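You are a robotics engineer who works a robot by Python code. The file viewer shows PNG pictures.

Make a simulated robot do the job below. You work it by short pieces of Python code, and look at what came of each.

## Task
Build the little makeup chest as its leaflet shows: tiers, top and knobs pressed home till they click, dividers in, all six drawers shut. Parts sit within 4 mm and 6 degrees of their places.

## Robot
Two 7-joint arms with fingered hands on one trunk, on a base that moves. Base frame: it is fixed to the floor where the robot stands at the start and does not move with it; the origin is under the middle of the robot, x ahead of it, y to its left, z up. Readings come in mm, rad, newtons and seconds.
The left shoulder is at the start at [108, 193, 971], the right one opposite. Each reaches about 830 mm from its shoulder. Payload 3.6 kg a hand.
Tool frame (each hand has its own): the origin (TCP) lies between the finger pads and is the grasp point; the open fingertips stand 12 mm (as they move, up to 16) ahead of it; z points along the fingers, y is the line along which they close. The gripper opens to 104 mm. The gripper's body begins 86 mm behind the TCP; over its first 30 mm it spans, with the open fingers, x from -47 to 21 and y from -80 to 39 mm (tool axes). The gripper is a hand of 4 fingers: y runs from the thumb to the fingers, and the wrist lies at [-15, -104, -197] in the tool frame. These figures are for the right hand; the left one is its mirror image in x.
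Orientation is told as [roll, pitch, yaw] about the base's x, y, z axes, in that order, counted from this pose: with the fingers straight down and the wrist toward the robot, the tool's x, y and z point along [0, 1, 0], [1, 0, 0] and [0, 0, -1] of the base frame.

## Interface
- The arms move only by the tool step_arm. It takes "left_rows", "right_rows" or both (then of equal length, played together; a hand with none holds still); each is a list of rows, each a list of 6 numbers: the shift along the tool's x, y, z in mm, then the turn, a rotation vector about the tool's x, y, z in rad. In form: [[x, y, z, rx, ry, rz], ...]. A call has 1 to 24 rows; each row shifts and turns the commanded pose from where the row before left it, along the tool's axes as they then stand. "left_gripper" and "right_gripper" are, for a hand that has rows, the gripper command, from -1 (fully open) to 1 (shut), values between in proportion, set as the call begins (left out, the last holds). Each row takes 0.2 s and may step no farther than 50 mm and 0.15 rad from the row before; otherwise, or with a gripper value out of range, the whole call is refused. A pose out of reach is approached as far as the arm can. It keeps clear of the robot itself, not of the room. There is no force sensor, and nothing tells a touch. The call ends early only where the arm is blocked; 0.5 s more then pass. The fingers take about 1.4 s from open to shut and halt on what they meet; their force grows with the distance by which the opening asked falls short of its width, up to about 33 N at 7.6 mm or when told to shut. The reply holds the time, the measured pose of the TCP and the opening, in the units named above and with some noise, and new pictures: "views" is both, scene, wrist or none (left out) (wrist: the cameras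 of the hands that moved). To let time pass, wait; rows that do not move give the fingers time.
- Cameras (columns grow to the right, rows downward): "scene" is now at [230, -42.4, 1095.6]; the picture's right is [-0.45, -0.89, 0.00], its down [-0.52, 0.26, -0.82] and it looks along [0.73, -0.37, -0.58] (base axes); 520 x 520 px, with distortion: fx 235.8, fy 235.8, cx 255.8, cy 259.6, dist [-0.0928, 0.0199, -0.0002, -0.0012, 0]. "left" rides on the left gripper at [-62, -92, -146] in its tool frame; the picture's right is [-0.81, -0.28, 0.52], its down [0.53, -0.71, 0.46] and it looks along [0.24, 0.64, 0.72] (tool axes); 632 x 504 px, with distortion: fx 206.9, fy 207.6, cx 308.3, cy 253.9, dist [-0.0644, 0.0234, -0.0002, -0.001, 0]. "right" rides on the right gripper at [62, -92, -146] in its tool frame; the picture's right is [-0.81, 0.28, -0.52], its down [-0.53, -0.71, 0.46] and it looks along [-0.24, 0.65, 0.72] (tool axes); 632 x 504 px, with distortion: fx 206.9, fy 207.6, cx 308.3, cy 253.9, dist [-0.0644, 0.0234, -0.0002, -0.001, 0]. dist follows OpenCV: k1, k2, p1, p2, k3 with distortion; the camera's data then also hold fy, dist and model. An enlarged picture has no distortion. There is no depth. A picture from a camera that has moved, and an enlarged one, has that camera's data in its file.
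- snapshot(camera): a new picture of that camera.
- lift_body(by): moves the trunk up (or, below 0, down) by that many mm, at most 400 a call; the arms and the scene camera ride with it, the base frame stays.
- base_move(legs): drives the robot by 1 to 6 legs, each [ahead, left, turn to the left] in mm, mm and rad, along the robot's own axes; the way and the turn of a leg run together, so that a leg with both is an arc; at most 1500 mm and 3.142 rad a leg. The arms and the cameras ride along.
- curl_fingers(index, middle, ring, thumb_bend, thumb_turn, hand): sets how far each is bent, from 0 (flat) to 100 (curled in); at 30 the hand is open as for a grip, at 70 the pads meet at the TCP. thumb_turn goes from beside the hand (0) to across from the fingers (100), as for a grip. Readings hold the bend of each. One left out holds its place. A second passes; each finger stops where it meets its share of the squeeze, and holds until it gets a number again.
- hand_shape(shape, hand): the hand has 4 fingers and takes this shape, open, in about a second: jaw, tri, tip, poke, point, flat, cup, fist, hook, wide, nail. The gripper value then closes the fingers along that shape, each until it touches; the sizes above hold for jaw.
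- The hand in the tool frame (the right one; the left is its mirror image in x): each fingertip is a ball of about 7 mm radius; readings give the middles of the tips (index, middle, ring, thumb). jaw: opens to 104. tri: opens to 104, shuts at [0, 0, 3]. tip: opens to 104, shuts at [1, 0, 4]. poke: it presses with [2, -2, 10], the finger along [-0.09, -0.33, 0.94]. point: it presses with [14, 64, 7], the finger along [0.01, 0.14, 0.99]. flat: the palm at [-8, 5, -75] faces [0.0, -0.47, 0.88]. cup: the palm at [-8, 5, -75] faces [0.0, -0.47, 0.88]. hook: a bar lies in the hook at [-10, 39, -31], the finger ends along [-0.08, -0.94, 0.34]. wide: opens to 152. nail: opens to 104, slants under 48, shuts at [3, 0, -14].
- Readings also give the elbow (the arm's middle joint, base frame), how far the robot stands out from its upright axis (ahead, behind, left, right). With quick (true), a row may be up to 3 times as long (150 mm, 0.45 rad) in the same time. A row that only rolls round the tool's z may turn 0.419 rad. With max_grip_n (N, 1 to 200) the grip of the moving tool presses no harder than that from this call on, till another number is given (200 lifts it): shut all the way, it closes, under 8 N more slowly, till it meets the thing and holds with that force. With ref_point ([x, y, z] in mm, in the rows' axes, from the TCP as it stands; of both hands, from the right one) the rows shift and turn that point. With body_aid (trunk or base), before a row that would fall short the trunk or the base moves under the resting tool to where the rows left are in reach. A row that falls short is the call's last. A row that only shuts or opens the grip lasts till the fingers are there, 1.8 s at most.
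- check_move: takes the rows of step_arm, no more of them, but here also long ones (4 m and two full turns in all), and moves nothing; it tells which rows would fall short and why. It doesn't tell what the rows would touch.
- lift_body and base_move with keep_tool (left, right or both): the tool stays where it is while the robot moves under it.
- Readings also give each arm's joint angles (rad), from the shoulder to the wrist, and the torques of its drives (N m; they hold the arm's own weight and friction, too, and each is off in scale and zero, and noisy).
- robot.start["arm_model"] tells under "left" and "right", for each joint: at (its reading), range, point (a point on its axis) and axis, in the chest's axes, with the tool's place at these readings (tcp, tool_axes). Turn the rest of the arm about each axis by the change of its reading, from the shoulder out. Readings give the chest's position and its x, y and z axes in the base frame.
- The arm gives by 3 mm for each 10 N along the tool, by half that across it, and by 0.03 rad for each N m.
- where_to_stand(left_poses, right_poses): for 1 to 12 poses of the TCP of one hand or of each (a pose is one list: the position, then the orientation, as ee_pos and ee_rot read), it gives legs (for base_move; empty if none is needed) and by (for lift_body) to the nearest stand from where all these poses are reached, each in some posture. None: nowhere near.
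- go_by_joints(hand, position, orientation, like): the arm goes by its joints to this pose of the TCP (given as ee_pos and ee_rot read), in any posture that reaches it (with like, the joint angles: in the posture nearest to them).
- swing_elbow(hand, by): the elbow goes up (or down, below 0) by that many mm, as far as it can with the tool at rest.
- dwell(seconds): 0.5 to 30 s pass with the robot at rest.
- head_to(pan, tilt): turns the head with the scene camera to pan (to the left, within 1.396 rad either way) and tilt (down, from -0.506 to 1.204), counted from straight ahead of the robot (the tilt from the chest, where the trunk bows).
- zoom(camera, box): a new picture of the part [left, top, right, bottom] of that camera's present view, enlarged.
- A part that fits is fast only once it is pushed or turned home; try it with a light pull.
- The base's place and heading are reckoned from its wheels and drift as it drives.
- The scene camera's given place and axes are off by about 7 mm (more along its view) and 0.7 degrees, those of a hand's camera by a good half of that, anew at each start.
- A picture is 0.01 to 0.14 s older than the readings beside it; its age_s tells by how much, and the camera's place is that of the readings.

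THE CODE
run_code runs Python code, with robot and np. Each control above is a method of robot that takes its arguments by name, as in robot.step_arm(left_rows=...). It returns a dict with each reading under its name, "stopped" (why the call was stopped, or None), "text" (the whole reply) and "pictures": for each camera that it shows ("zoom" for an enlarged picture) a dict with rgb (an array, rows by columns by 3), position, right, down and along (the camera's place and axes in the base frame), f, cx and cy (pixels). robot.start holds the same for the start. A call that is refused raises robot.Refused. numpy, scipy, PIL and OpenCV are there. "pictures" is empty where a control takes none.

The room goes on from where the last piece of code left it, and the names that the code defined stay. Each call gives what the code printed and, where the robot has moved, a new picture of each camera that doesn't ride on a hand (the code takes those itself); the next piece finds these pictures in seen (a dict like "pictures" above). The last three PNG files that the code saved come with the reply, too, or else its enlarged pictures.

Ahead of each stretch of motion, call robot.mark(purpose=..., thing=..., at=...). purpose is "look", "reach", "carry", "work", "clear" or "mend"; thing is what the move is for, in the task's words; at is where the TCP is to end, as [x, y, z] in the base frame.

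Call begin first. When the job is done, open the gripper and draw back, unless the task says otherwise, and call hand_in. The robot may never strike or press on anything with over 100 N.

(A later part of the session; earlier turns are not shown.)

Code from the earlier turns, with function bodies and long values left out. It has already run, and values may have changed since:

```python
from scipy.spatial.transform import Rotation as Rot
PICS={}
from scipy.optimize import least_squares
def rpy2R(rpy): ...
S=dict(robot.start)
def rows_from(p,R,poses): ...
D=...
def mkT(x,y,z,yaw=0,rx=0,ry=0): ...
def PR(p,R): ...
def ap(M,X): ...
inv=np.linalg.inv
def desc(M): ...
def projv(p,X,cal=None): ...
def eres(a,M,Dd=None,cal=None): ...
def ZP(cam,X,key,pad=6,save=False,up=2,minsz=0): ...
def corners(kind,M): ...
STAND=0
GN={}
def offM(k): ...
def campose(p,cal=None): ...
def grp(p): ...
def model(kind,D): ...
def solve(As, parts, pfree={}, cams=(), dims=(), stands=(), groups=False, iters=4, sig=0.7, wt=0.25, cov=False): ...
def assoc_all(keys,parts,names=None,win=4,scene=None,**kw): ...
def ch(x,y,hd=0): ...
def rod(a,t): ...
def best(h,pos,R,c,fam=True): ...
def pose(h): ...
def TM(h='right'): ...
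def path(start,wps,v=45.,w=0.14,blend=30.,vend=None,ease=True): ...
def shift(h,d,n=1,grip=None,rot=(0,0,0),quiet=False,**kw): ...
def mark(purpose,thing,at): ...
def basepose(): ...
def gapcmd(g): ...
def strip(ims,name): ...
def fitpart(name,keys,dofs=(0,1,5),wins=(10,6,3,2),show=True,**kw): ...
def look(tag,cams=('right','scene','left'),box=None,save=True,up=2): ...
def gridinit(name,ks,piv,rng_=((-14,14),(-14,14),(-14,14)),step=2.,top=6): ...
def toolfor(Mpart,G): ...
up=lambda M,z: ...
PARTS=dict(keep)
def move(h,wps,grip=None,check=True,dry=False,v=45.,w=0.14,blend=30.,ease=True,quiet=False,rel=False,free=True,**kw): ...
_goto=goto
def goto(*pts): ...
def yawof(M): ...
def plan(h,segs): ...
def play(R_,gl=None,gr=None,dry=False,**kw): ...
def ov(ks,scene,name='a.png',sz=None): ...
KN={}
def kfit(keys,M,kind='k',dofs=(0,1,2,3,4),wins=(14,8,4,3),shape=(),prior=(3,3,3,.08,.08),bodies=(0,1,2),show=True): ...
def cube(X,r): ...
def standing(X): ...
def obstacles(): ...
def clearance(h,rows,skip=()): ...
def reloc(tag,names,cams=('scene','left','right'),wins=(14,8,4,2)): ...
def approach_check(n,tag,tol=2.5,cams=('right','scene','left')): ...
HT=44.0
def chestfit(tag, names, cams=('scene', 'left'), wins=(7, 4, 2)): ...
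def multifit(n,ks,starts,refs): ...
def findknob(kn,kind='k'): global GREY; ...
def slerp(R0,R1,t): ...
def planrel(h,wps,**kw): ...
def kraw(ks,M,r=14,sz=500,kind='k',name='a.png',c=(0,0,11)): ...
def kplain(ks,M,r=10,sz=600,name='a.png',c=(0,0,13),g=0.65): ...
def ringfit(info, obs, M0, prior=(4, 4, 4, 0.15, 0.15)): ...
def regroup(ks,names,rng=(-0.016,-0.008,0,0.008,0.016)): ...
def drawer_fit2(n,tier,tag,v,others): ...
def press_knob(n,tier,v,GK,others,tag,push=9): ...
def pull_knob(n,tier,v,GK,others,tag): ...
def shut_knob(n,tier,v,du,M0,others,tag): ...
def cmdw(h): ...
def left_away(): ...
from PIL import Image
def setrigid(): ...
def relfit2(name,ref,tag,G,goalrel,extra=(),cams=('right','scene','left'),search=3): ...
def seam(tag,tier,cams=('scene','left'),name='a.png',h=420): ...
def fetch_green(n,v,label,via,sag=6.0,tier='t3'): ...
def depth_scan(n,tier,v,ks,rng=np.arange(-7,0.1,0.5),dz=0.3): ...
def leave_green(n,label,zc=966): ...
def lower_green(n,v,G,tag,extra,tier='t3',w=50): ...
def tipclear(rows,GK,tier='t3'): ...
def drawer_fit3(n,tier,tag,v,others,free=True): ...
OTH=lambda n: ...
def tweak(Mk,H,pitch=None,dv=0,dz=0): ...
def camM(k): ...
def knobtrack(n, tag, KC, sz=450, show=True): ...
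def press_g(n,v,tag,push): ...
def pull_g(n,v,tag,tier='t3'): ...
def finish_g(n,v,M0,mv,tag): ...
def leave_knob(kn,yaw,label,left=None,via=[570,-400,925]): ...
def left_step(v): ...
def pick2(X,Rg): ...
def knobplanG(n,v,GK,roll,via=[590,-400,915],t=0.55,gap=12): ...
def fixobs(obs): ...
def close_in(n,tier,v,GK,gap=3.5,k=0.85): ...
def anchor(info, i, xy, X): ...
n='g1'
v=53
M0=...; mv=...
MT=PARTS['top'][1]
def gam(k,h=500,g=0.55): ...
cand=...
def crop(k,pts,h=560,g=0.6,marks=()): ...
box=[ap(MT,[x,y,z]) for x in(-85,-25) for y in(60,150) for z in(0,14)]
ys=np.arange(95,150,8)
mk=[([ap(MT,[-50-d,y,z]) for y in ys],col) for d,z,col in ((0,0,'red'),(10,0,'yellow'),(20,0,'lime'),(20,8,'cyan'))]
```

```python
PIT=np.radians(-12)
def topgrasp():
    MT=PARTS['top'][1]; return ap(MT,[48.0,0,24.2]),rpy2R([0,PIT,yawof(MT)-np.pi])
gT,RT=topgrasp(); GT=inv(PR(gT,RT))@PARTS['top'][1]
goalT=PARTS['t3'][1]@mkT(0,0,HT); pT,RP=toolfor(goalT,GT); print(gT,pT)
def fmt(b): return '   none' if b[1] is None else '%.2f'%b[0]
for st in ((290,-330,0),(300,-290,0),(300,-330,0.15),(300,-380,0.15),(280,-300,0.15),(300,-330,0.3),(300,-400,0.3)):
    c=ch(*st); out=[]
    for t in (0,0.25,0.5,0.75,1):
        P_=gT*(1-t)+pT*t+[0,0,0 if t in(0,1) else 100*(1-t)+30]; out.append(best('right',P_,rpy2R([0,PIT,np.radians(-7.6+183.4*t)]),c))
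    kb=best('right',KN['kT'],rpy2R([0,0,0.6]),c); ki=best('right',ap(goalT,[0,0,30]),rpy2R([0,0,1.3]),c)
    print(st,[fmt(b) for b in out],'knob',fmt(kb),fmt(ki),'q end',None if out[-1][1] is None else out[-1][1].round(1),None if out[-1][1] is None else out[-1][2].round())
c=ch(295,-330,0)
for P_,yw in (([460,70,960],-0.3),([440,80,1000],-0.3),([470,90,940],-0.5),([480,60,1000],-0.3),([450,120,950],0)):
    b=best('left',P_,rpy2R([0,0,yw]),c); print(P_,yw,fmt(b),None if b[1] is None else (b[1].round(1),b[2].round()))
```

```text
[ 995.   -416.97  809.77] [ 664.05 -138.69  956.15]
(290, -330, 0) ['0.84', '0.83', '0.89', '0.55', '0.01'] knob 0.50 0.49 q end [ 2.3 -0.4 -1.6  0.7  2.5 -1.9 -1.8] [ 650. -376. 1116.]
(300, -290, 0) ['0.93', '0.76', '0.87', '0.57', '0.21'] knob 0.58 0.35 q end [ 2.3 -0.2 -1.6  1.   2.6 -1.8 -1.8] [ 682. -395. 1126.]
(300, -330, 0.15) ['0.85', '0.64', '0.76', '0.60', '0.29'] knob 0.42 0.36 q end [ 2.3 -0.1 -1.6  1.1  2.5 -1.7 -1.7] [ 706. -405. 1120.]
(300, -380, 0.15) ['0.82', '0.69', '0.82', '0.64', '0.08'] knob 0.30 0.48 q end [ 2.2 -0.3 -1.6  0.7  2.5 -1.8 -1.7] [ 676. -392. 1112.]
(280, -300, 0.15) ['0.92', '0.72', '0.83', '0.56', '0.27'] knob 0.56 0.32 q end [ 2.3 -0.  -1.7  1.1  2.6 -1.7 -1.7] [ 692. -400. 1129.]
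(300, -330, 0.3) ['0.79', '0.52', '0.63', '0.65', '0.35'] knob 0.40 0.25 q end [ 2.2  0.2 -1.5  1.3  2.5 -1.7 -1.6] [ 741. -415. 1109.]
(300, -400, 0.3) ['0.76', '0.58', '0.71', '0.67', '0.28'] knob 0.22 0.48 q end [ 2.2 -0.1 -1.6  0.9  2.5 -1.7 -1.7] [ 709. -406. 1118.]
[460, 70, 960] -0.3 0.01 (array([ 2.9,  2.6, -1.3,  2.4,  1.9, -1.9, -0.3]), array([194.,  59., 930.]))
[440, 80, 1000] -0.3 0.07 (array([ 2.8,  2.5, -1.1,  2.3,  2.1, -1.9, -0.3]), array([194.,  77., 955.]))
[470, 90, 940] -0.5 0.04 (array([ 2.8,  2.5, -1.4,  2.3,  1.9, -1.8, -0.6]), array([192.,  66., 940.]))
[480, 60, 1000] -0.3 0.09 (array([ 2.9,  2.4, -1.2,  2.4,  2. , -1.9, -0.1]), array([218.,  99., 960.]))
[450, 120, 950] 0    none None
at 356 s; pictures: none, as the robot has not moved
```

```python
AT=(288,-305,0.2); cT=ch(*AT); BT=mkT(AT[0],AT[1],0,AT[2]); b=basepose(); B0=mkT(b[0],b[1],0,b[2])
def parkL2():
    b=basepose(); return (ap(mkT(b[0],b[1],0,b[2]),[345,335,1015]),rpy2R([0,0.1,b[2]-0.45]))
bl=best('left',ap(BT,[345,335,1015]),rpy2R([0,0.1,AT[2]-0.45]),cT); print(ap(BT,[345,335,1015]),fmt(bl),bl[1])
for t in (0,0.5,0.75,1):
    P_=gT*(1-t)+pT*t+[0,0,0 if t in(0,1) else 100*(1-t)+30]; print(fmt(best('right',P_,rpy2R([0,PIT,np.radians(-7.6+183.4*t)]),cT)),end=' ')
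p,R=pose('right'); u=PARTS['t3'][1][:3,0]; mark('clear','knob',p-u*28)
shift('right',-u*1.8,n=1,grip=gapcmd(26),max_grip_n=200,quiet=True); shift('right',[0,0,0],n=1,quiet=True); print(S['right_finger_gap'])
Mpre=B0@inv(BT)@PR(gT+[-8,0,85],RT); p,R=cmdw('right')
rr=plan('right',[([(p-u*16,R)],dict(v=16,w=0.1,blend=5,ease=False)),([(p-u*34+[0,-8,4],R),(p-u*34+[0,-150,8],slerp(R,Mpre[:3,:3],0.12)),([600,-370,920],slerp(R,Mpre[:3,:3],0.55)),(Mpre[:3,3],Mpre[:3,:3])],dict(v=45,w=0.14,blend=22))])
pl,Rl=cmdw('left')
rl=plan('left',[([(pl+u*8+[0,0,5],Rl)],dict(v=10,w=0.1,blend=4,ease=False)),([(pl+u*8+[0,0,75],Rl),([520,0,1020],rpy2R([0,0.15,-0.25])),parkL2()],dict(v=42,w=0.14,blend=25))])
clearance('right',rr); clearance('left',rl); play({'right':list(rr),'left':list(rl)},dry=True)
```

```text
[ 559.57   91.86 1015.  ] 0.23 [ 1.3   2.16 -0.51  2.29  2.15 -0.96 -0.12]
0.88 0.75 0.59 0.30 26.5
right clearance (mm,row,pt) {'t3': (34, 6, 10)}
left clearance (mm,row,pt) {'t3': (23, 0, 10), 'g1': (32, 0, 10), 'g2': (34, 0, 10)}
17 rows every row is in reach
at 357 s; pictures: scene
```

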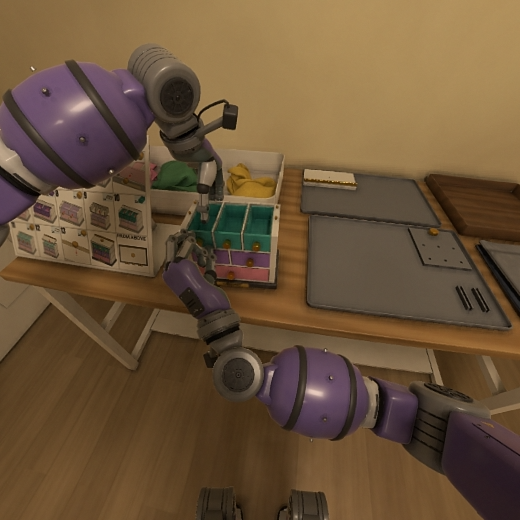

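```python
mark('reach','top',gT)
play({'right':rr,'left':rl})
ks=chestfit('all6',['t3','t2','t1'],cams=('scene','left')); print(desc(PARTS['t3'][1]))
X=findknob('kT','T'); kTs=kfit(['SkkT'],standing(KN['kT']),'T',dofs=(0,1),bodies=(0,1),wins=(14,8,4))
strip([gam(k,480,0.8) for k in ks],'a.png')
```

```text
right t 360.8 p [ 708.68 -453.27  895.  ] rpy [  0.17 -11.92 -18.67] gap 27.0 lag [-1.46  0.54  0.16] q [ 1.4  0.5 -0.5  1.7  0.3 -1.6  0.8] elb [ 350. -543.  924.] 
left t 360.8 p [ 391.18  128.98 1016.7 ] rpy [  0.     5.96 -25.49] gap 71.2 lag [1.17 1.   1.19] q [ 2.   1.8 -0.9  2.3  1.9 -1.4  0.1] elb [  63.  294. 1116.] 
chest p=[ 617.01 -135.45  799.95] rpy(deg)=[ 0.    0.   -4.14] med 0.54
p=[ 617.01 -135.45  887.95] rpy(deg)=[ 0.    0.   -4.14]
knob fit [('RkkT', 180, 0, 1.25)] dx [0.13 1.69 0.  ] [0. 0.]
no knob edges
[array([ 0.13, -1.69,  0.  ]), array([0., 0., 0.])]
no knob edges
at 361 s; pictures: scene, b.png, a.png
```

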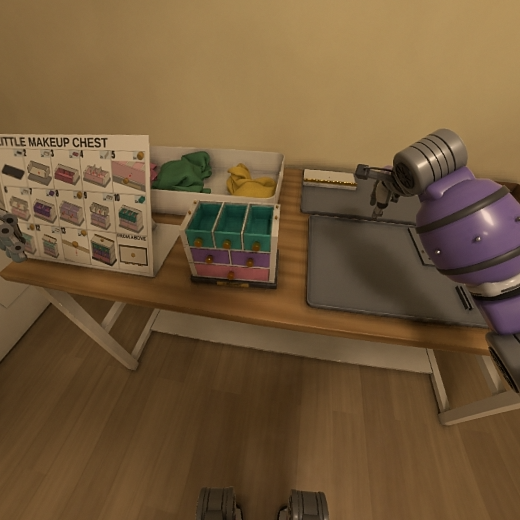

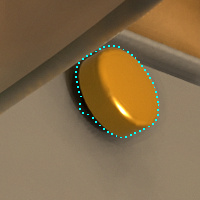

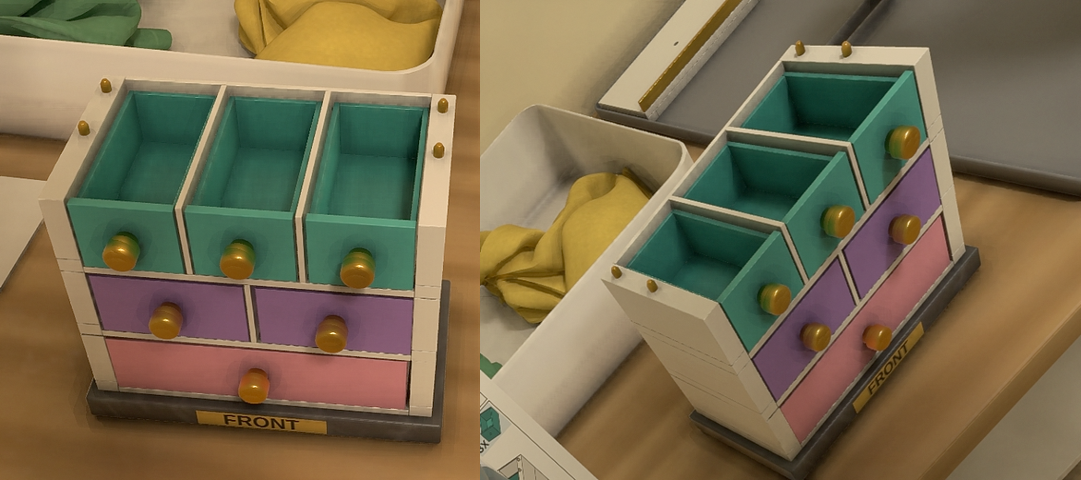

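```python
r1=robot.zoom(camera='scene',box=[5,222,95,270])['pictures']['zoom']['rgb']; r2=robot.zoom(camera='scene',box=[80,226,155,274])['pictures']['zoom']['rgb']
ims=[Image.fromarray(np.clip((r/255.)**0.8*255*1.1,0,255).astype('uint8')) for r in (r1,r2)]
strip([im.resize((int(im.width*480/im.height),480),Image.BICUBIC) for im in ims],'a.png')
```

```text
at 361 s; pictures: a.png
```

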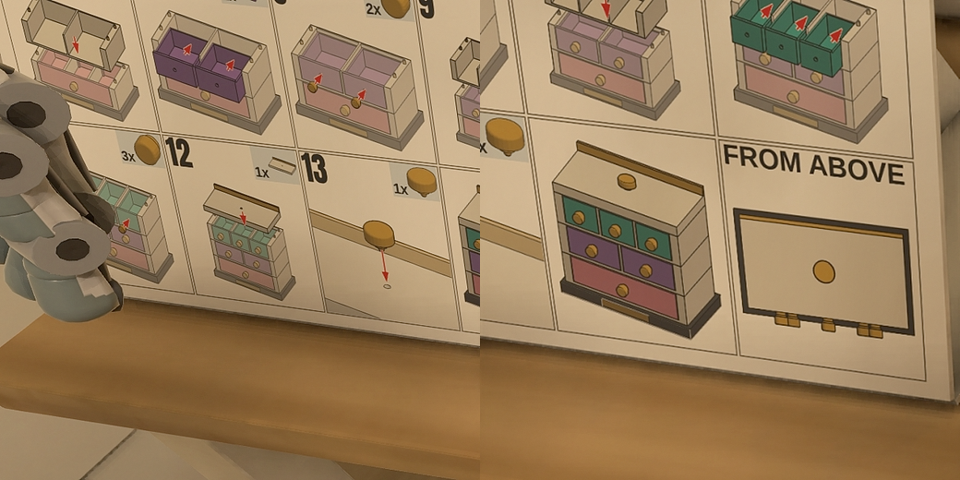

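```python
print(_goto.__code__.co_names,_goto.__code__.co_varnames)
goto(AT)
ks=reloc('AT',[['top'],['t3','t2','t1','g1','g2','g3']],cams=('scene','right','left'),wins=(24,14,8,4,2))
print(basepose(), pose('right')[0], pose('left')[0], gT)
ov(ks,[PARTS[m] for m in ('top','t3','t2','t1')],sz=330)
```

```text
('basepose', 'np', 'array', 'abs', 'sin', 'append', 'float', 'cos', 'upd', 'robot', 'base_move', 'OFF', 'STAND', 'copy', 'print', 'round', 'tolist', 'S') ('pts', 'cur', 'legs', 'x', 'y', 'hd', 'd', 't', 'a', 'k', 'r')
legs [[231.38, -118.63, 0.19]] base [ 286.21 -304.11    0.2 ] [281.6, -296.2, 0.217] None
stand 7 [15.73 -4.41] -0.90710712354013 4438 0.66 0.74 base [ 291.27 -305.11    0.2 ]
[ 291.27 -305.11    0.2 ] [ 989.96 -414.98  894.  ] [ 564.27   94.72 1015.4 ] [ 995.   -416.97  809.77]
at 363 s; pictures: scene
```

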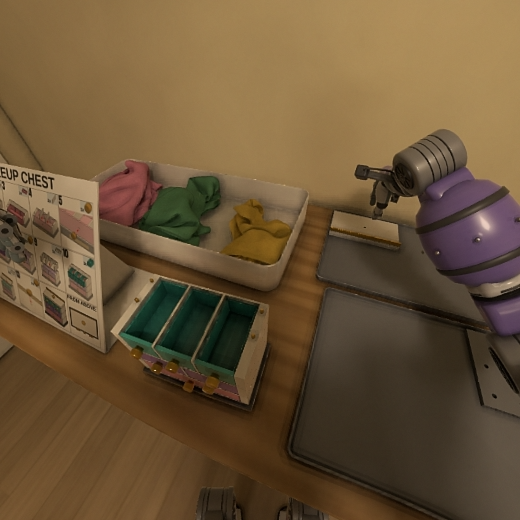

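```python
print(ks)
ok,k2=approach_check('top','topa',cams=('right','scene')); print(ok)
ov(k2,[PARTS['top']],sz=420)
gT,RT=topgrasp(); GT=inv(PR(gT,RT))@PARTS['top'][1]
def topway(GT,goalT,p0,R0,pit=None,end=14):
    a,Ra=toolfor(up(goalT,end),GT); y0=-0.133; y1=yawof(goalT)+np.pi; zt=a[2]+20
    Y=lambda t: rod([0,0,1],(y1-y0)*t)@R0
    return [(p0+[-3,0,25],R0),(p0+[-55,15,95],Y(0.05)),([850,-350,zt-8],Y(0.4)),([745,-240,zt+2],Y(0.72)),(a+[8,-12,20],Ra),(a,Ra)]
goalT=PARTS['t3'][1]@mkT(0,0,HT)
wps=topway(GT,goalT,gT,RT); st=cmdw('right')
rows=rows_from(*st,[(gT,RT)]+wps)
print(robot.check_move(right_rows=rows)['text'][:600])
```

```text
['SAT_0', 'SAT_1', 'RAT_0', 'RAT_1', 'LAT_0', 'LAT_1']
top p=[1042.82 -424.42  785.57] rpy(deg)=[  0.     0.   172.56] 634 0.3 0.87 [('Rtopa', 178, 0.63), ('Stopa', 456, 0.23)]
True
Traceback (most recent call last):
  File "code223", line 11, in <module>
    rows=rows_from(*st,[(gT,RT)]+wps)
  File "code15", line 11, in rows_from
    rows.append(list(R.T@(p2-p))+list(Rot.from_matrix(R.T@R2).as_rotvec())); p,R=p2,R2
                          ~~^~
TypeError: unsupported operand type(s) for -: 'list' and 'list'
at 363 s; pictures: a.png
```

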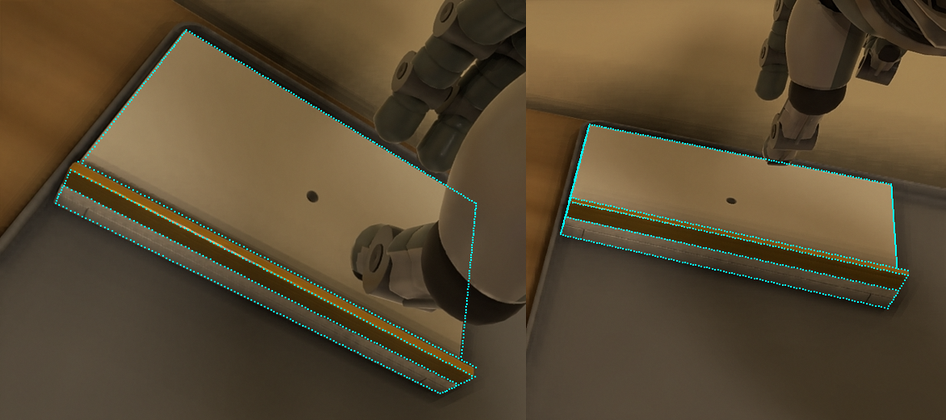

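```python
A_=lambda w:[(np.array(p,float),R) for p,R in w]
rows=rows_from(*st,A_([(gT,RT)]+wps))
print(robot.check_move(right_rows=[[float(x) for x in r] for r in rows])['text'][:700])
ps=path((gT,RT),A_(wps),v=40,w=0.14,blend=25); print(len(ps))
rows=rows_from(*st,[(gT,RT)]+ps[1::2]+[ps[-1]]); print(robot.check_move(right_rows=[[float(x) for x in r] for r in rows])['text'][:500])
print([(o[0],np.round(o[1][:3,3]).tolist(),np.round(o[2]).tolist(),np.round(o[3]).tolist()) for o in obstacles() if o[0] in('bin','leaflet','wall')])
def partclear(ps,G,name):
    C_=np.array([[x,y,z] for x in(-50,0,50) for y in(-90,-45,0,45,90) for z in(0,14)]); worst={}
    for i,(p,R) in enumerate(ps):
        X=ap(PR(p,R)@G,C_)
        for n_,Mo,lo,hi in obstacles():
            if n_==name: continue
            Y=ap(inv(Mo),X); d=np.linalg.norm(np.maximum(np.maximum(np.array(lo)-Y,Y-np.array(hi)),0),axis=1).min()
            if d<worst.get(n_,(60,))[0]: worst[n_]=(int(d),i)
    print('part clearance',worst)
partclear(ps,GT,'top')
```

```text
every row is in reach
right fingertips at the last pose, as now bent (base frame): [[629.0, -132.0, 971.0], [631.0, -114.0, 971.0], [671.0, -100.0, 1024.0], [671.0, -125.0, 963.0]]
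27
every row is in reach
right fingertips at the last pose, as now bent (base frame): [[629.0, -132.0, 971.0], [631.0, -114.0, 970.0], [671.0, -100.0, 1024.0], [671.0, -125.0, 963.0]]
[('wall', [0.0, 0.0, 0.0], [1183, -2000, 0], [1300, 2000, 3000]), ('bin', [0.0, 0.0, 0.0], [800, -135, 780], [1130, 300, 862]), ('leaflet', [562.0, 52.0, 790.0], [0, 0, -4], [305.0, 420.0, 4.0])]
part clearance {'table': (20, 0), 'wall': (45, 0), 'bin': (34, 3), 't3': (7, 26), 'g3': (17, 26), 'g2': (17, 26), 'g1': (17, 26), 't2': (51, 26)}
at 363 s; pictures: scene
```

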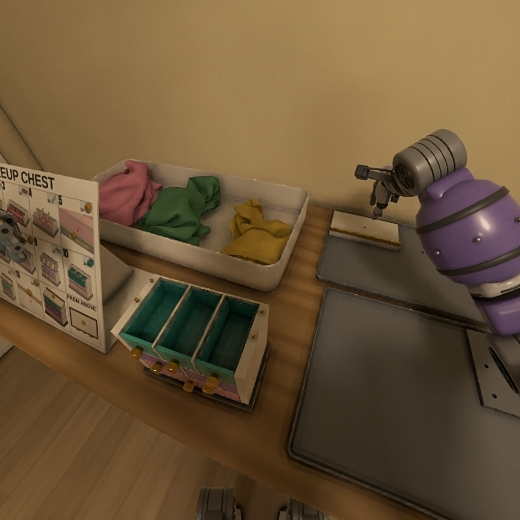

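```python
print(ap(offM(STAND),S['right_elbow']) if 'right_elbow' in S else [k for k in S if 'elb' in k])
move('right',[(gT+[0,0,26],RT)],v=22,rel=True,grip=gapcmd(20))
ok,k2=approach_check('top','topb',cams=('right','scene')); print(ok)
MT=PARTS['top'][1]; print('tips in top frame',ap(inv(MT)@TM(),np.array(S['right_fingertips'])))
ov(k2,[PARTS['top']],sz=450)
```

```text
[ 658.44 -577.45  924.1 ]
right t 364.3 p [ 995.6  -418.57  837.4 ] rpy [  0.   -12.03  -7.5 ] gap 19.1 lag [ 0.37 -0.15  0.78] q [ 1.3  0.5 -0.5  1.6  0.2 -1.4  0.8] elb [ 633. -566.  901.] 
top p=[1042.8  -424.51  785.57] rpy(deg)=[  0.     0.   172.35] 542 0.26 0.93 [('Rtopb', 145, 0.55), ('Stopb', 397, 0.22)]
True
tips in top frame [[ 30.41  -9.05  51.3 ]
 [ 29.87   8.95  51.4 ]
 [ 66.33  25.85 104.15]
 [ 64.4    0.64  45.38]]
at 364 s; pictures: scene, a.png
```

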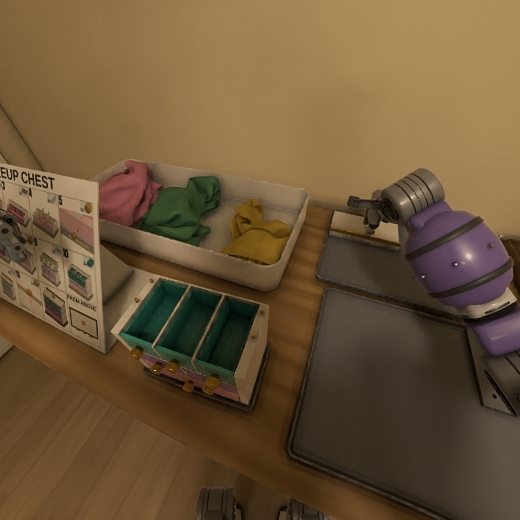

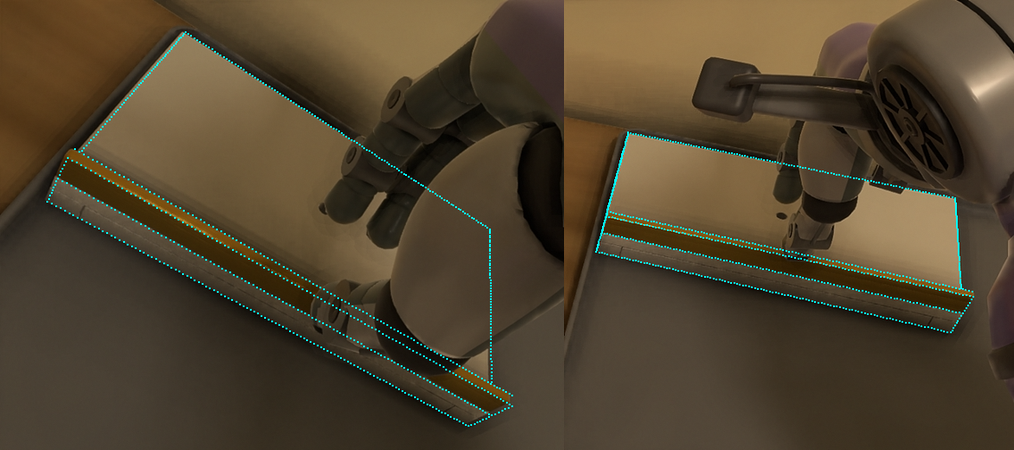

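```python
gT,RT=topgrasp(); gT=gT+[0,0,-1.6]
move('right',[(gT,RT)],v=12,rel=True)
shift('right',[0,0,0],n=1,grip=1,max_grip_n=200); MT=PARTS['top'][1]
print('tips in top frame',ap(inv(MT)@TM(),np.array(S['right_fingertips'])))
G=inv(TM())@MT
mark('carry','top',toolfor(goalT,G)[0])
p,R=cmdw('right'); move('right',[(p+[-3,0,26],R)],v=9,free=False)
print(S['right_fingertips'])
kind='top'; M=TM()@G; PARTS['top']=(kind,M); C_=corners(kind,M); ks=look('topc',('right','scene'),box=np.vstack([C_+[0,0,8],C_-[0,0,25]]),save=False)
piv=mkT(48,0,19); multifit('top',ks,[M@piv@mkT(0,0,0,0,0,np.radians(a))@inv(piv) for a in (-12,-9,-6,-3,0,3,6)],[])
fitpart('top',ks,dofs=range(6),wins=(4,2.5,2)); G=inv(TM())@PARTS['top'][1]; print(desc(G))
ov(ks,[PARTS['top']],sz=450)
```

```text
right t 365.6 p [ 995.5  -418.67  806.5 ] rpy [  0.   -12.03  -7.5 ] gap 19.1 lag [ 0.46 -0.5  -0.62] q [ 1.3  0.5 -0.5  1.6  0.2 -1.4  0.8] elb [ 626. -567.  891.] 
right t 367.5 p [ 993.7  -418.44  807.9 ] rpy [  0.06 -12.15  -7.67] gap 0.0 lag [-1.33 -0.27  0.78] q [ 1.3  0.5 -0.5  1.6  0.2 -1.4  0.8] elb [ 623. -568.  886.] 
tips in top frame [[42.39 -8.78 19.87]
 [43.08  9.02 21.14]
 [68.52 25.88 82.75]
 [55.12  0.22 19.58]]
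right t 369.6 p [ 991.52 -417.11  832.6 ] rpy [  0.   -11.8   -7.61] gap 0.0 lag [-0.51  1.06 -0.52] q [ 1.3  0.5 -0.5  1.7  0.2 -1.4  0.8] elb [ 631. -569.  897.] 
[[9.3, 6.4, 3.9], [-8.3, 7.5, 3.9], [-24.4, -3.4, -65.6], [-0.3, -5.4, 2.6]]
[492, 515, 398, 235, 219, 358, 183]
top p=[1041.77 -423.62  798.18] rpy(deg)=[  1.64  -9.34 173.52] 424 0.37 0.79 [('Rtopc', 98, 0.36), ('Stopc', 326, 0.39)]
p=[ 0.19 42.56 44.05] rpy(deg)=[-178.61   21.14  -91.2 ]
at 370 s; pictures: scene, a.png
```

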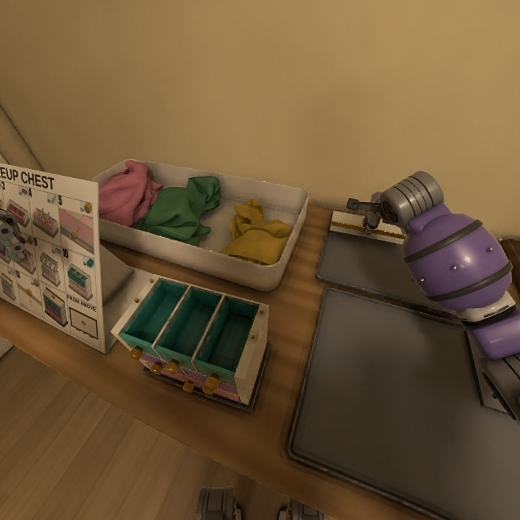

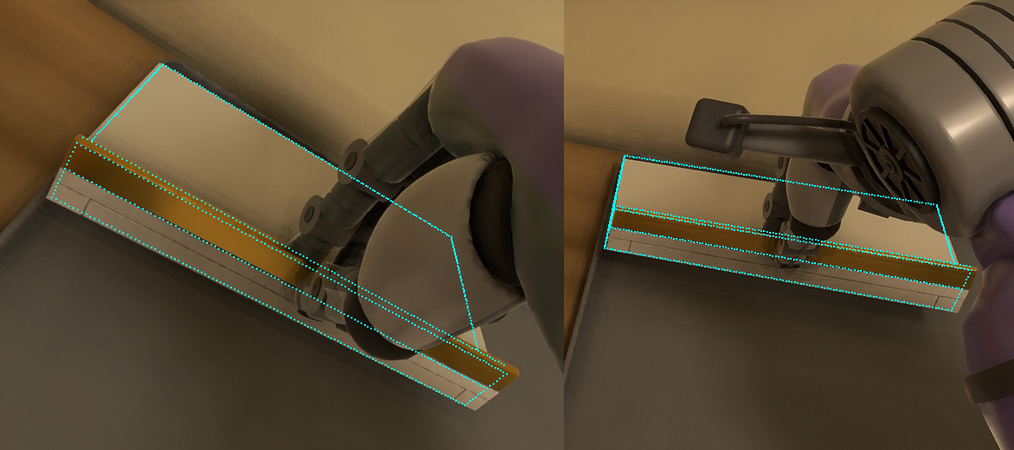

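```python
G0=inv(PR(gT+[-1.5,0,0],RT))@MT; M=TM()@G0
res=[]
for a in np.arange(-24,-5,2):
    PARTS['top']=('top',M@piv@mkT(0,0,0,0,0,np.radians(a))@inv(piv))
    for win in (6,4,2.5,2):
        As=assoc_all(ks,PARTS,names=['top'],win=win); o=solve(As,PARTS,{'top':list(range(6))},iters=2,sig=max(.7,win/3))
    e=np.concatenate([eres(x,PARTS['top'][1]) for x in As]); res.append((np.exp(-e**2/1.0).sum(),a,PARTS['top'][1].copy()))
res.sort(key=lambda r:-r[0])
for r in res[:4]: print(int(r[0]),r[1],desc(r[2]),'tips',ap(inv(r[2])@TM(),np.array(S['right_fingertips'])[[0,1,3]]).round(1).tolist(),'far edge z',ap(r[2],[[-50,90,0],[-50,-90,0]])[:,2])
PARTS['top']=('top',res[0][2]); ov(ks,[PARTS['top']],sz=520)
```

```text
322 -16 p=[1039.85 -423.65  794.55] rpy(deg)=[  1.68 -13.86 173.38] tips [[48.8, -9.4, 24.8], [48.1, 8.2, 24.7], [60.2, -0.1, 20.6]] far edge z [785.13 780.01]
322 -18 p=[1039.85 -423.65  794.55] rpy(deg)=[  1.68 -13.86 173.38] tips [[48.8, -9.4, 24.8], [48.1, 8.2, 24.7], [60.2, -0.1, 20.6]] far edge z [785.14 780.01]
307 -20 p=[1039.18 -423.72  792.04] rpy(deg)=[  1.72 -16.74 173.34] tips [[50.1, -9.5, 25.0], [49.4, 8.1, 24.9], [61.2, -0.2, 20.1]] far edge z [780.24 775.05]
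292 -14 p=[1040.72 -423.5   797.65] rpy(deg)=[  1.6  -10.56 173.42] tips [[47.6, -9.2, 24.4], [46.9, 8.4, 24.3], [59.2, 0.1, 20.8]] far edge z [790.96 786.01]
at 370 s; pictures: a.png
```

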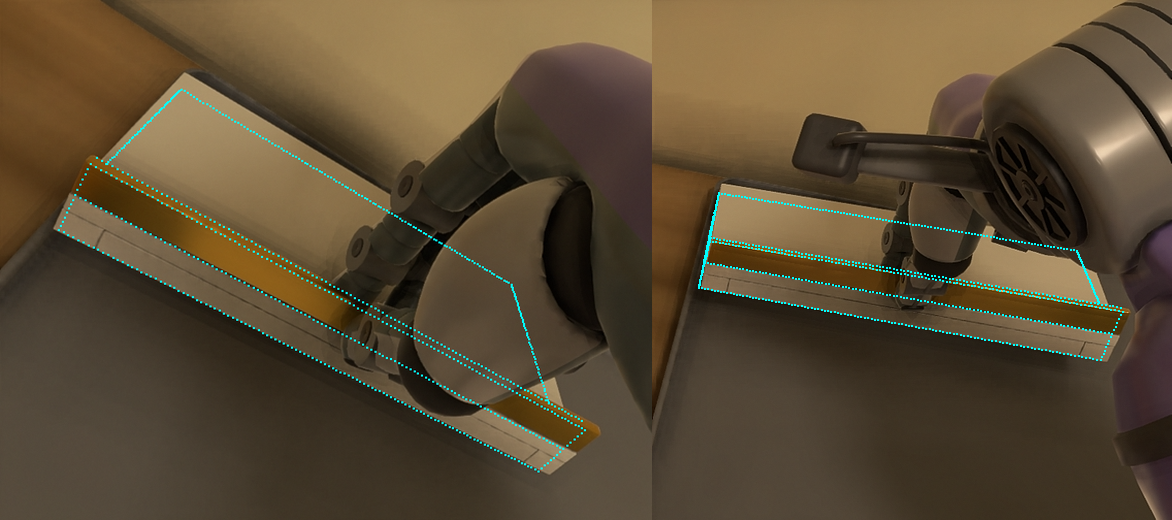

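```python
def cornerfit(obs,M0,h):
    def res(x):
        M=M0@PR(x[:3],Rot.from_rotvec(x[3:]).as_matrix()); return np.concatenate([(projv(PICS[k],ap(M,X))[0]+.5)*h/PICS[k]['rgb'].shape[0]-np.array(xy) for k,xy,X in obs])
    s=least_squares(res,np.zeros(6),x_scale=[1,1,1,.01,.01,.01]); print(s.fun.round(1)); return M0@PR(s.x[:3],Rot.from_rotvec(s.x[3:]).as_matrix())
obs=[('Rtopc',(183,72),[-49.9,-89.8,13.5]),('Rtopc',(88,162),[49.9,-89.8,24.9]),('Rtopc',(53,228),[49.9,-89.8,0]),('Rtopc',(551,474),[49.9,89.8,0]),('Rtopc',(598,436),[49.9,89.8,24.9]),
     ('Stopc',(70,183),[-49.9,-89.8,13.5]),('Stopc',(46,288),[49.9,-89.8,0]),('Stopc',(478,316),[49.9,89.8,24.9]),('Stopc',(460,363),[49.9,89.8,0])]
Mt=cornerfit(obs,res[0][2],520); PARTS['top']=('top',Mt)
for win in (3,2.5,2):
    As=assoc_all(ks,PARTS,names=['top'],win=win); o=solve(As,PARTS,{'top':list(range(6))},iters=2,sig=.7)
for M_ in (Mt,PARTS['top'][1]): print(desc(M_),'tips',ap(inv(M_)@TM(),np.array(S['right_fingertips'])[[0,1,3]]).round(1).tolist(),'far edge z',ap(M_,[[-50,90,0],[-50,-90,0]])[:,2])
ov(ks,[PARTS['top']],sz=520)
```

```text
[ 0.7  2.3 -0.5  1.4  1.6  2.2 -2.9  2.9  0.5  2.2 -1.5 -2.   3.4 -3.8 -0.1 -5.2 -5.6 -4.1]
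p=[1035.88 -422.49  802.4 ] rpy(deg)=[  0.69 -11.28 174.46] tips [[42.0, -9.9, 20.0], [41.6, 7.8, 20.1], [53.7, -0.8, 16.4]] far edge z [793.69 791.55]
p=[1036.88 -423.11  801.76] rpy(deg)=[  0.56 -10.39 173.98] tips [[42.9, -10.1, 21.0], [42.4, 7.5, 21.2], [54.6, -0.9, 17.6]] far edge z [793.6  791.88]
at 370 s; pictures: a.png
```

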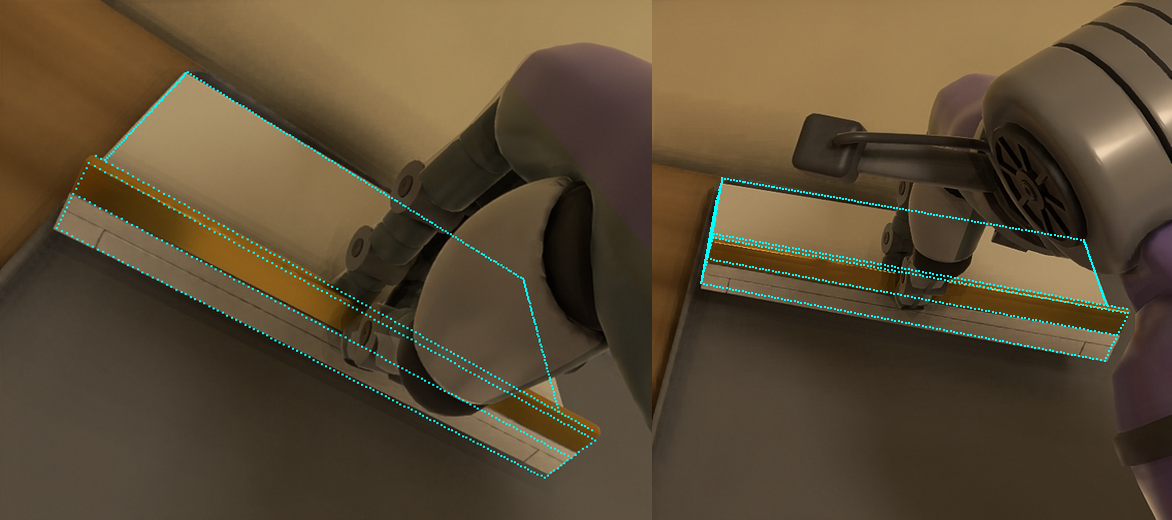

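```python
Mt=cornerfit(obs,Mt,520); G=inv(TM())@Mt; PARTS['top']=('top',Mt); print(desc(G))
p,R=pose('right'); Mlev=mkT(0,0,0,np.radians(173.5)); Rl_=(Mlev@inv(G))[:3,:3]; p1=p+[-22,0,48]
def topway2(G,p0,R0,end=14):
    a,Ra=toolfor(up(goalT,end),G); zt=a[2]+20; dy=(yawof(goalT)-yawof(PR(p0,R0)@G))%(2*np.pi)
    Y=lambda t: rod([0,0,1],dy*t)@R0
    return A_([(p0+[-45,5,50],Y(0.06)),([850,-350,zt-8],Y(0.4)),([745,-240,zt+2],Y(0.72)),(a+[8,-12,20],Ra),(a,Ra)])
ps=path((p1,Rl_),topway2(G,p1,Rl_),v=40,w=0.14,blend=25); print(len(ps)); partclear(ps,G,'top')
rows=rows_from(p,R,[(p1,Rl_)]+ps[1::2]+[ps[-1],toolfor(up(goalT,-3),G)]); print(robot.check_move(right_rows=[[float(x) for x in r] for r in rows])['text'][:500])
b=best('right',*toolfor(goalT,G),ch(*basepose())); print(fmt(b),b[1])
```

```text
[ 0.7  2.3 -0.5  1.4  1.6  2.2 -2.9  2.9  0.5  2.2 -1.5 -2.   3.4 -3.8 -0.1 -5.2 -5.6 -4.1]
p=[ 0.54 37.56 38.7 ] rpy(deg)=[-179.77   23.07  -92.2 ]
25
part clearance {'bin': (56, 0), 't3': (7, 24), 'g3': (17, 24), 'g2': (17, 24), 'g1': (17, 24), 't2': (51, 24)}
every row is in reach
right fingertips at the last pose, as now bent (base frame): [[645.0, -134.0, 948.0], [644.0, -117.0, 949.0], [684.0, -102.0, 1008.0], [656.0, -126.0, 946.0]]
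0.22 [ 2.16  0.05 -1.57  1.08  2.61 -1.79 -1.67]
at 370 s; pictures: scene
```

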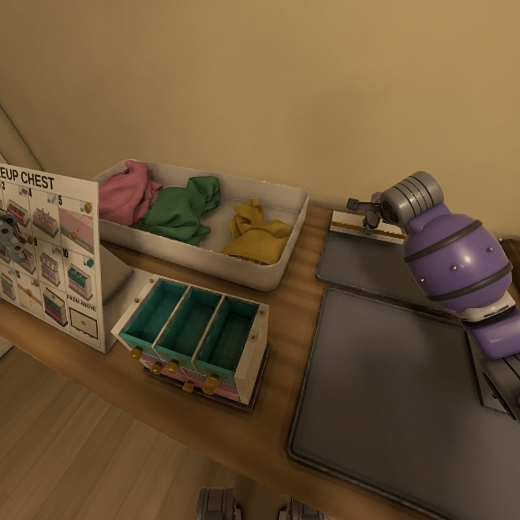

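```python
move('right',[(p1,Rl_)],v=14,w=0.05,rel=True)
print(S['right_fingertips'])
def topfit(tag,G,cams=('right','scene'),refs=(),rng=(-6,-3,0,3,6)):
    M=TM()@G; PARTS['top']=('top',M); C_=np.vstack([corners('top',M)]+[corners(*PARTS[r]) for r in refs]); ks=look(tag,cams,box=np.vstack([C_+[0,0,10],C_-[0,0,12]]),save=False); res=[]
    for a in rng:
        PARTS['top']=('top',M@piv@mkT(0,0,0,0,0,np.radians(a))@inv(piv))
        for win in (5,3,2):
            As=assoc_all(ks,PARTS,names=['top'],win=win); o=solve(As,PARTS,{'top':list(range(6))},iters=2,sig=max(.7,win/3))
        e=np.concatenate([eres(x,PARTS['top'][1]) for x in As]); res.append((np.exp(-e**2/1.0).sum(),a,PARTS['top'][1].copy()))
    res.sort(key=lambda r:-r[0]); PARTS['top']=('top',res[0][2]); G=inv(TM())@res[0][2]
    print([(int(r[0]),r[1]) for r in res],desc(res[0][2]),'in tool',desc(G),'tips',ap(inv(G),np.array(S['right_fingertips'])[[0,1,3]]).round(1).tolist()); return G,ks
G2,ks=topfit('topd',G); ov(ks,[PARTS['top']],sz=480)
```

```text
right t 371.4 p [ 970.01 -417.47  880.2 ] rpy [  1.38 -23.09  -9.1 ] gap 0.0 lag [ 0.09  0.49 -0.6 ] q [ 1.2  0.6 -0.5  1.9  0.1 -1.4  0.9] elb [ 617. -586.  893.] 
[[9.3, 6.4, 3.9], [-9.1, 7.5, 3.6], [-24.4, -3.4, -65.6], [-1.0, -4.0, 2.5]]
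[(105, -3), (89, 0), (83, 6), (79, 3), (72, -6)] p=[1009.69 -421.34  863.84] rpy(deg)=[  0.06  -4.01 175.54] in tool p=[ 1.71 30.18 30.71] rpy(deg)=[179.56  27.14 -94.5 ] tips [[32.8, -9.5, 13.2], [33.2, 8.9, 13.5], [43.4, -0.1, 9.5]]
at 371 s; pictures: scene, a.png
```

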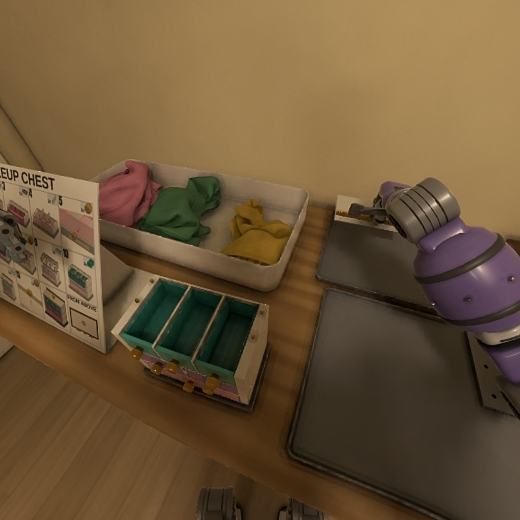

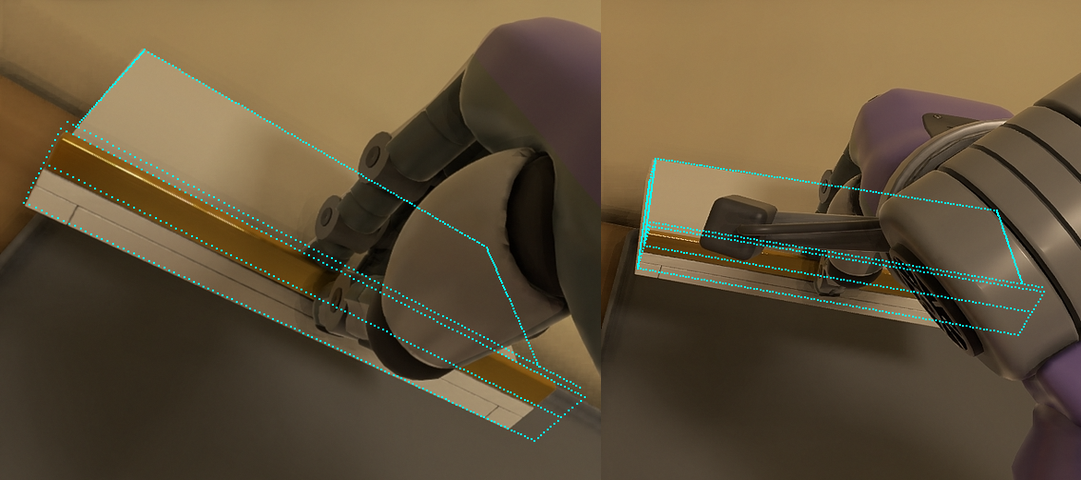

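```python
obs2=[('Rtopd',(143,49),[-49.9,-89.8,13.5]),('Rtopd',(60,139),[49.9,-89.8,24.9]),('Rtopd',(23,204),[49.9,-89.8,0]),('Rtopd',(511,428),[49.9,89.8,0]),('Rtopd',(556,391),[49.9,89.8,24.9]),('Stopd',(55,158),[-49.9,-89.8,13.5]),('Stopd',(34,274),[49.9,-89.8,0])]
Mt=cornerfit(obs2,TM()@G,480); PARTS['top']=('top',Mt)
for win in (3,2.5,2):
    As=assoc_all(ks[:1],PARTS,names=['top'],win=win); o=solve(As,PARTS,{'top':list(range(6))},iters=2,sig=.7)
for M_ in (Mt,PARTS['top'][1]): print(desc(M_),'in tool',desc(inv(TM())@M_),'tips',ap(inv(M_)@TM(),np.array(S['right_fingertips'])[[0,1,3]]).round(1).tolist())
ov(ks[:1],[PARTS['top']],sz=520,name='b.png')
ZP('right',cube(TM()[:3,3],22),'Rtz'); strip([gam('Rtz',520,0.7)],'a.png')
```

```text
[ 0.8  0.3 -1.5 -0.5  2.6  1.5 -1.3  1.4  1.2 -0.7 -3.1 -0.5 -0.9 -1.8]
p=[1018.99 -420.88  857.37] rpy(deg)=[ -0.1   -1.34 175.94] in tool p=[ 3.41 36.03 40.27] rpy(deg)=[179.24  24.46 -94.91] tips [[41.5, -8.7, 21.0], [42.0, 9.7, 21.3], [52.3, 0.7, 17.7]]
p=[1018.28 -420.54  857.72] rpy(deg)=[ -0.48  -1.57 176.28] in tool p=[ 3.65 35.47 39.66] rpy(deg)=[178.71  24.68 -95.29] tips [[40.8, -8.8, 20.4], [41.4, 9.6, 20.9], [51.6, 0.6, 17.2]]
at 371 s; pictures: b.png, a.png
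```

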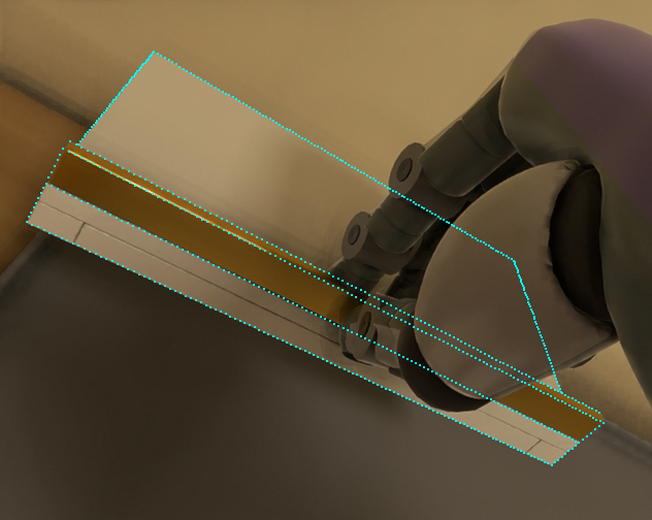

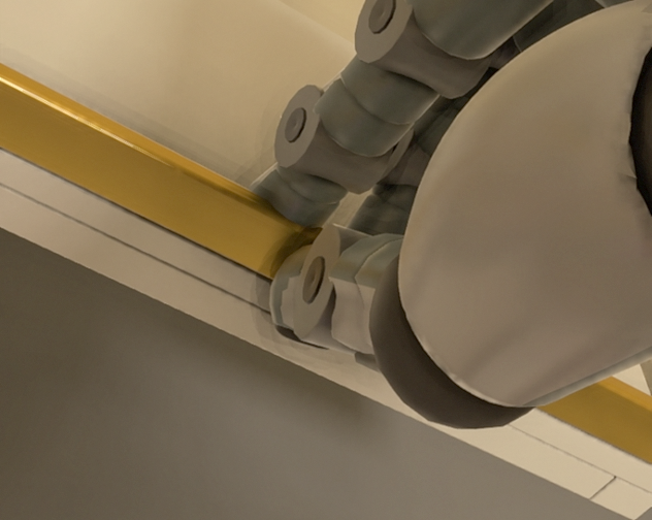

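```python
G=inv(TM())@PARTS['top'][1]; p,R=cmdw('right')
wps=topway2(G,p,R,end=16); ps=path((p,R),wps,v=34,w=0.13,blend=25); print(len(ps)); partclear(ps,G,'top')
rows=rows_from(p,R,ps); clearance('right',rows,skip=('top',))
print(robot.check_move(right_rows=[[float(x) for x in r] for r in rows_from(p,R,ps[1::2]+[ps[-1]])])['text'][:100])
move('right',wps,v=34,w=0.13,blend=25)
print(S['right_fingertips'])
PARTS['top']=('top',TM()@G); C_=np.vstack([corners(*PARTS['top']),corners(*PARTS['t3'])]); ks=look('tope',box=np.vstack([C_+[0,0,10],C_-[0,0,12]]),save=False)
ov(ks,[PARTS['top'],PARTS['t3']],sz=480)
```

```text
27
part clearance {'bin': (52, 0), 't3': (9, 26), 'g3': (19, 26), 'g2': (19, 26), 'g1': (19, 26), 't2': (53, 26)}
right clearance (mm,row,pt) {}
every row is in reach
right fingertips at the last pose, as now bent (base frame): [[643.0, -132.0, 
right t 377.6 p [ 663.78 -139.58  970.1 ] rpy [  0.97 -24.75 170.87] gap 0.0 lag [-1.44 -0.35  0.7 ] q [ 1.9  0.  -1.1  1.1  2.3 -1.9 -1.4] elb [ 699. -384. 1038.] 
[[9.2, 5.4, 4.8], [-8.9, 7.8, 4.1], [-24.4, -3.4, -65.6], [-0.7, -7.0, 1.4]]
at 378 s; pictures: scene, a.png
```

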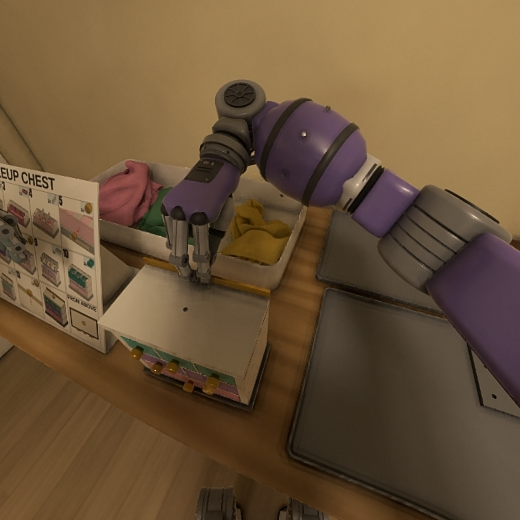

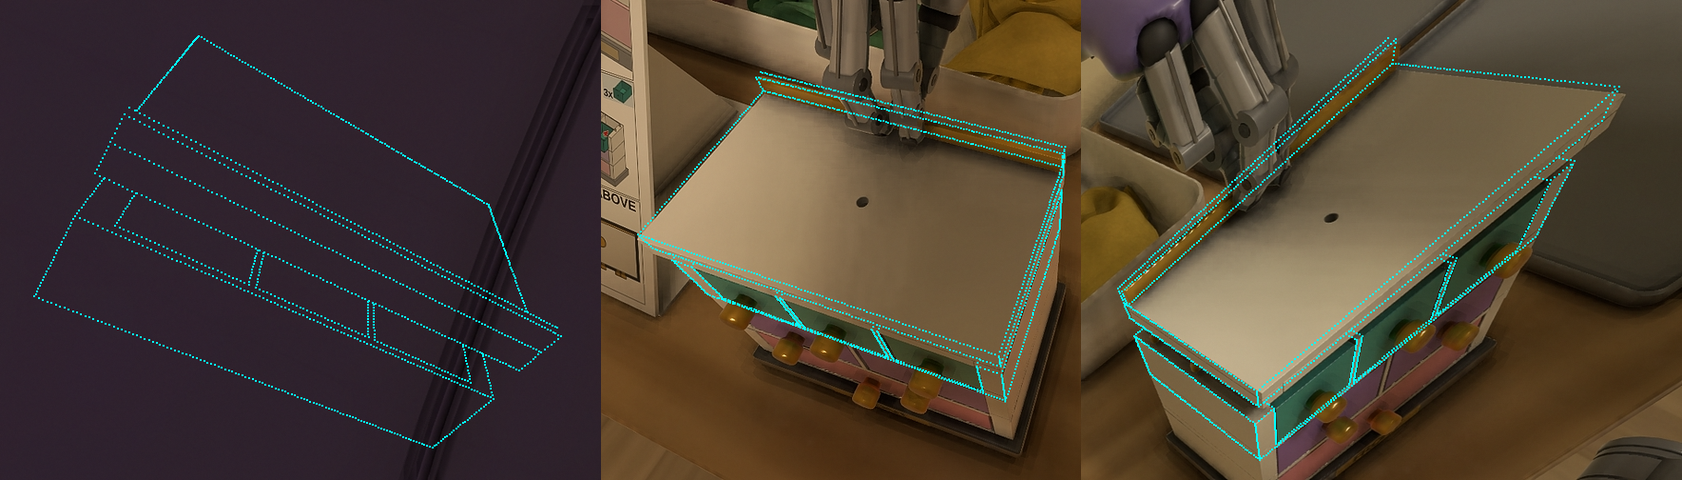

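```python
relT=mkT(0,0,HT); REFS=['t3','t2','t1','g1','g2','g3']
def toprel(tag,G,search=4,starts=(0,)):
    M=TM()@G; PARTS['top']=('top',M); C_=np.vstack([corners('top',M),corners(*PARTS['t3']),corners(*PARTS['t1'])]); ks=look(tag,('scene','left'),box=np.vstack([C_+[0,0,10],C_-[0,0,4]]),save=False)
    regroup(ks,REFS,rng=(-0.012,-0.004,0.004,0.012)); res=[]; g0={grp(PICS[k]):GN[grp(PICS[k])].copy() for k in ks}
    for a in starts:
        PARTS['top']=('top',M@piv@mkT(0,0,0,0,0,np.radians(a))@inv(piv))
        if search: gridinit('top',ks,ap(TM(),[0,0,3]),((-search,search),)*3,step=1,top=3)
        for win in (6,4,2.5,2):
            As=assoc_all(ks,PARTS,names=['top'],win=win); o=solve(As,PARTS,{'top':list(range(6))},iters=2,sig=max(.7,win/3))
        e=np.concatenate([eres(x,PARTS['top'][1]) for x in As]); res.append((np.exp(-e**2/1.0).sum(),a,PARTS['top'][1].copy()))
    res.sort(key=lambda r:-r[0]); PARTS['top']=('top',res[0][2]); G=inv(TM())@res[0][2]; E=inv(PARTS['t3'][1]@relT)@res[0][2]
    print([(int(r[0]),r[1]) for r in res],'in tool',desc(G),'tips',ap(inv(G),np.array(S['right_fingertips'])[[0,1,3]]).round(1).tolist()); print('error to goal',desc(E),'at pegs',ap(E,[[33.5,84,0],[-2,84,0],[33.5,-84,0],[-2,-84,0]]).round(1).tolist()); return G,ks
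G2,ks=toprel('topf',G,starts=(0,-2,2)); ov(ks,[PARTS[m] for m in ('top','t3','t2','t1')],sz=640)
```

```text
Stopf score [569, 360, 269, 243] corr [-0.58  0.25 -0.56] [2.54 0.81 1.84]
Ltopf score [521, 417, 353, 286] corr [-0.24  0.63 -0.97] [4.53 0.27 0.37]
[(522, 2), (519, 0), (499, -2)] in tool p=[ 4.54 37.6  40.7 ] rpy(deg)=[179.55  25.28 -94.98] tips [[44.0, -7.6, 18.9], [43.5, 10.6, 20.0], [57.4, 1.2, 16.4]]
error to goal p=[-4.47 -1.51 17.  ] rpy(deg)=[ 0.75 -0.53 -0.08] at pegs [[29.1, 82.4, 18.4], [-6.4, 82.5, 18.1], [28.9, -85.5, 16.2], [-6.6, -85.5, 15.9]]
at 378 s; pictures: a.png
```

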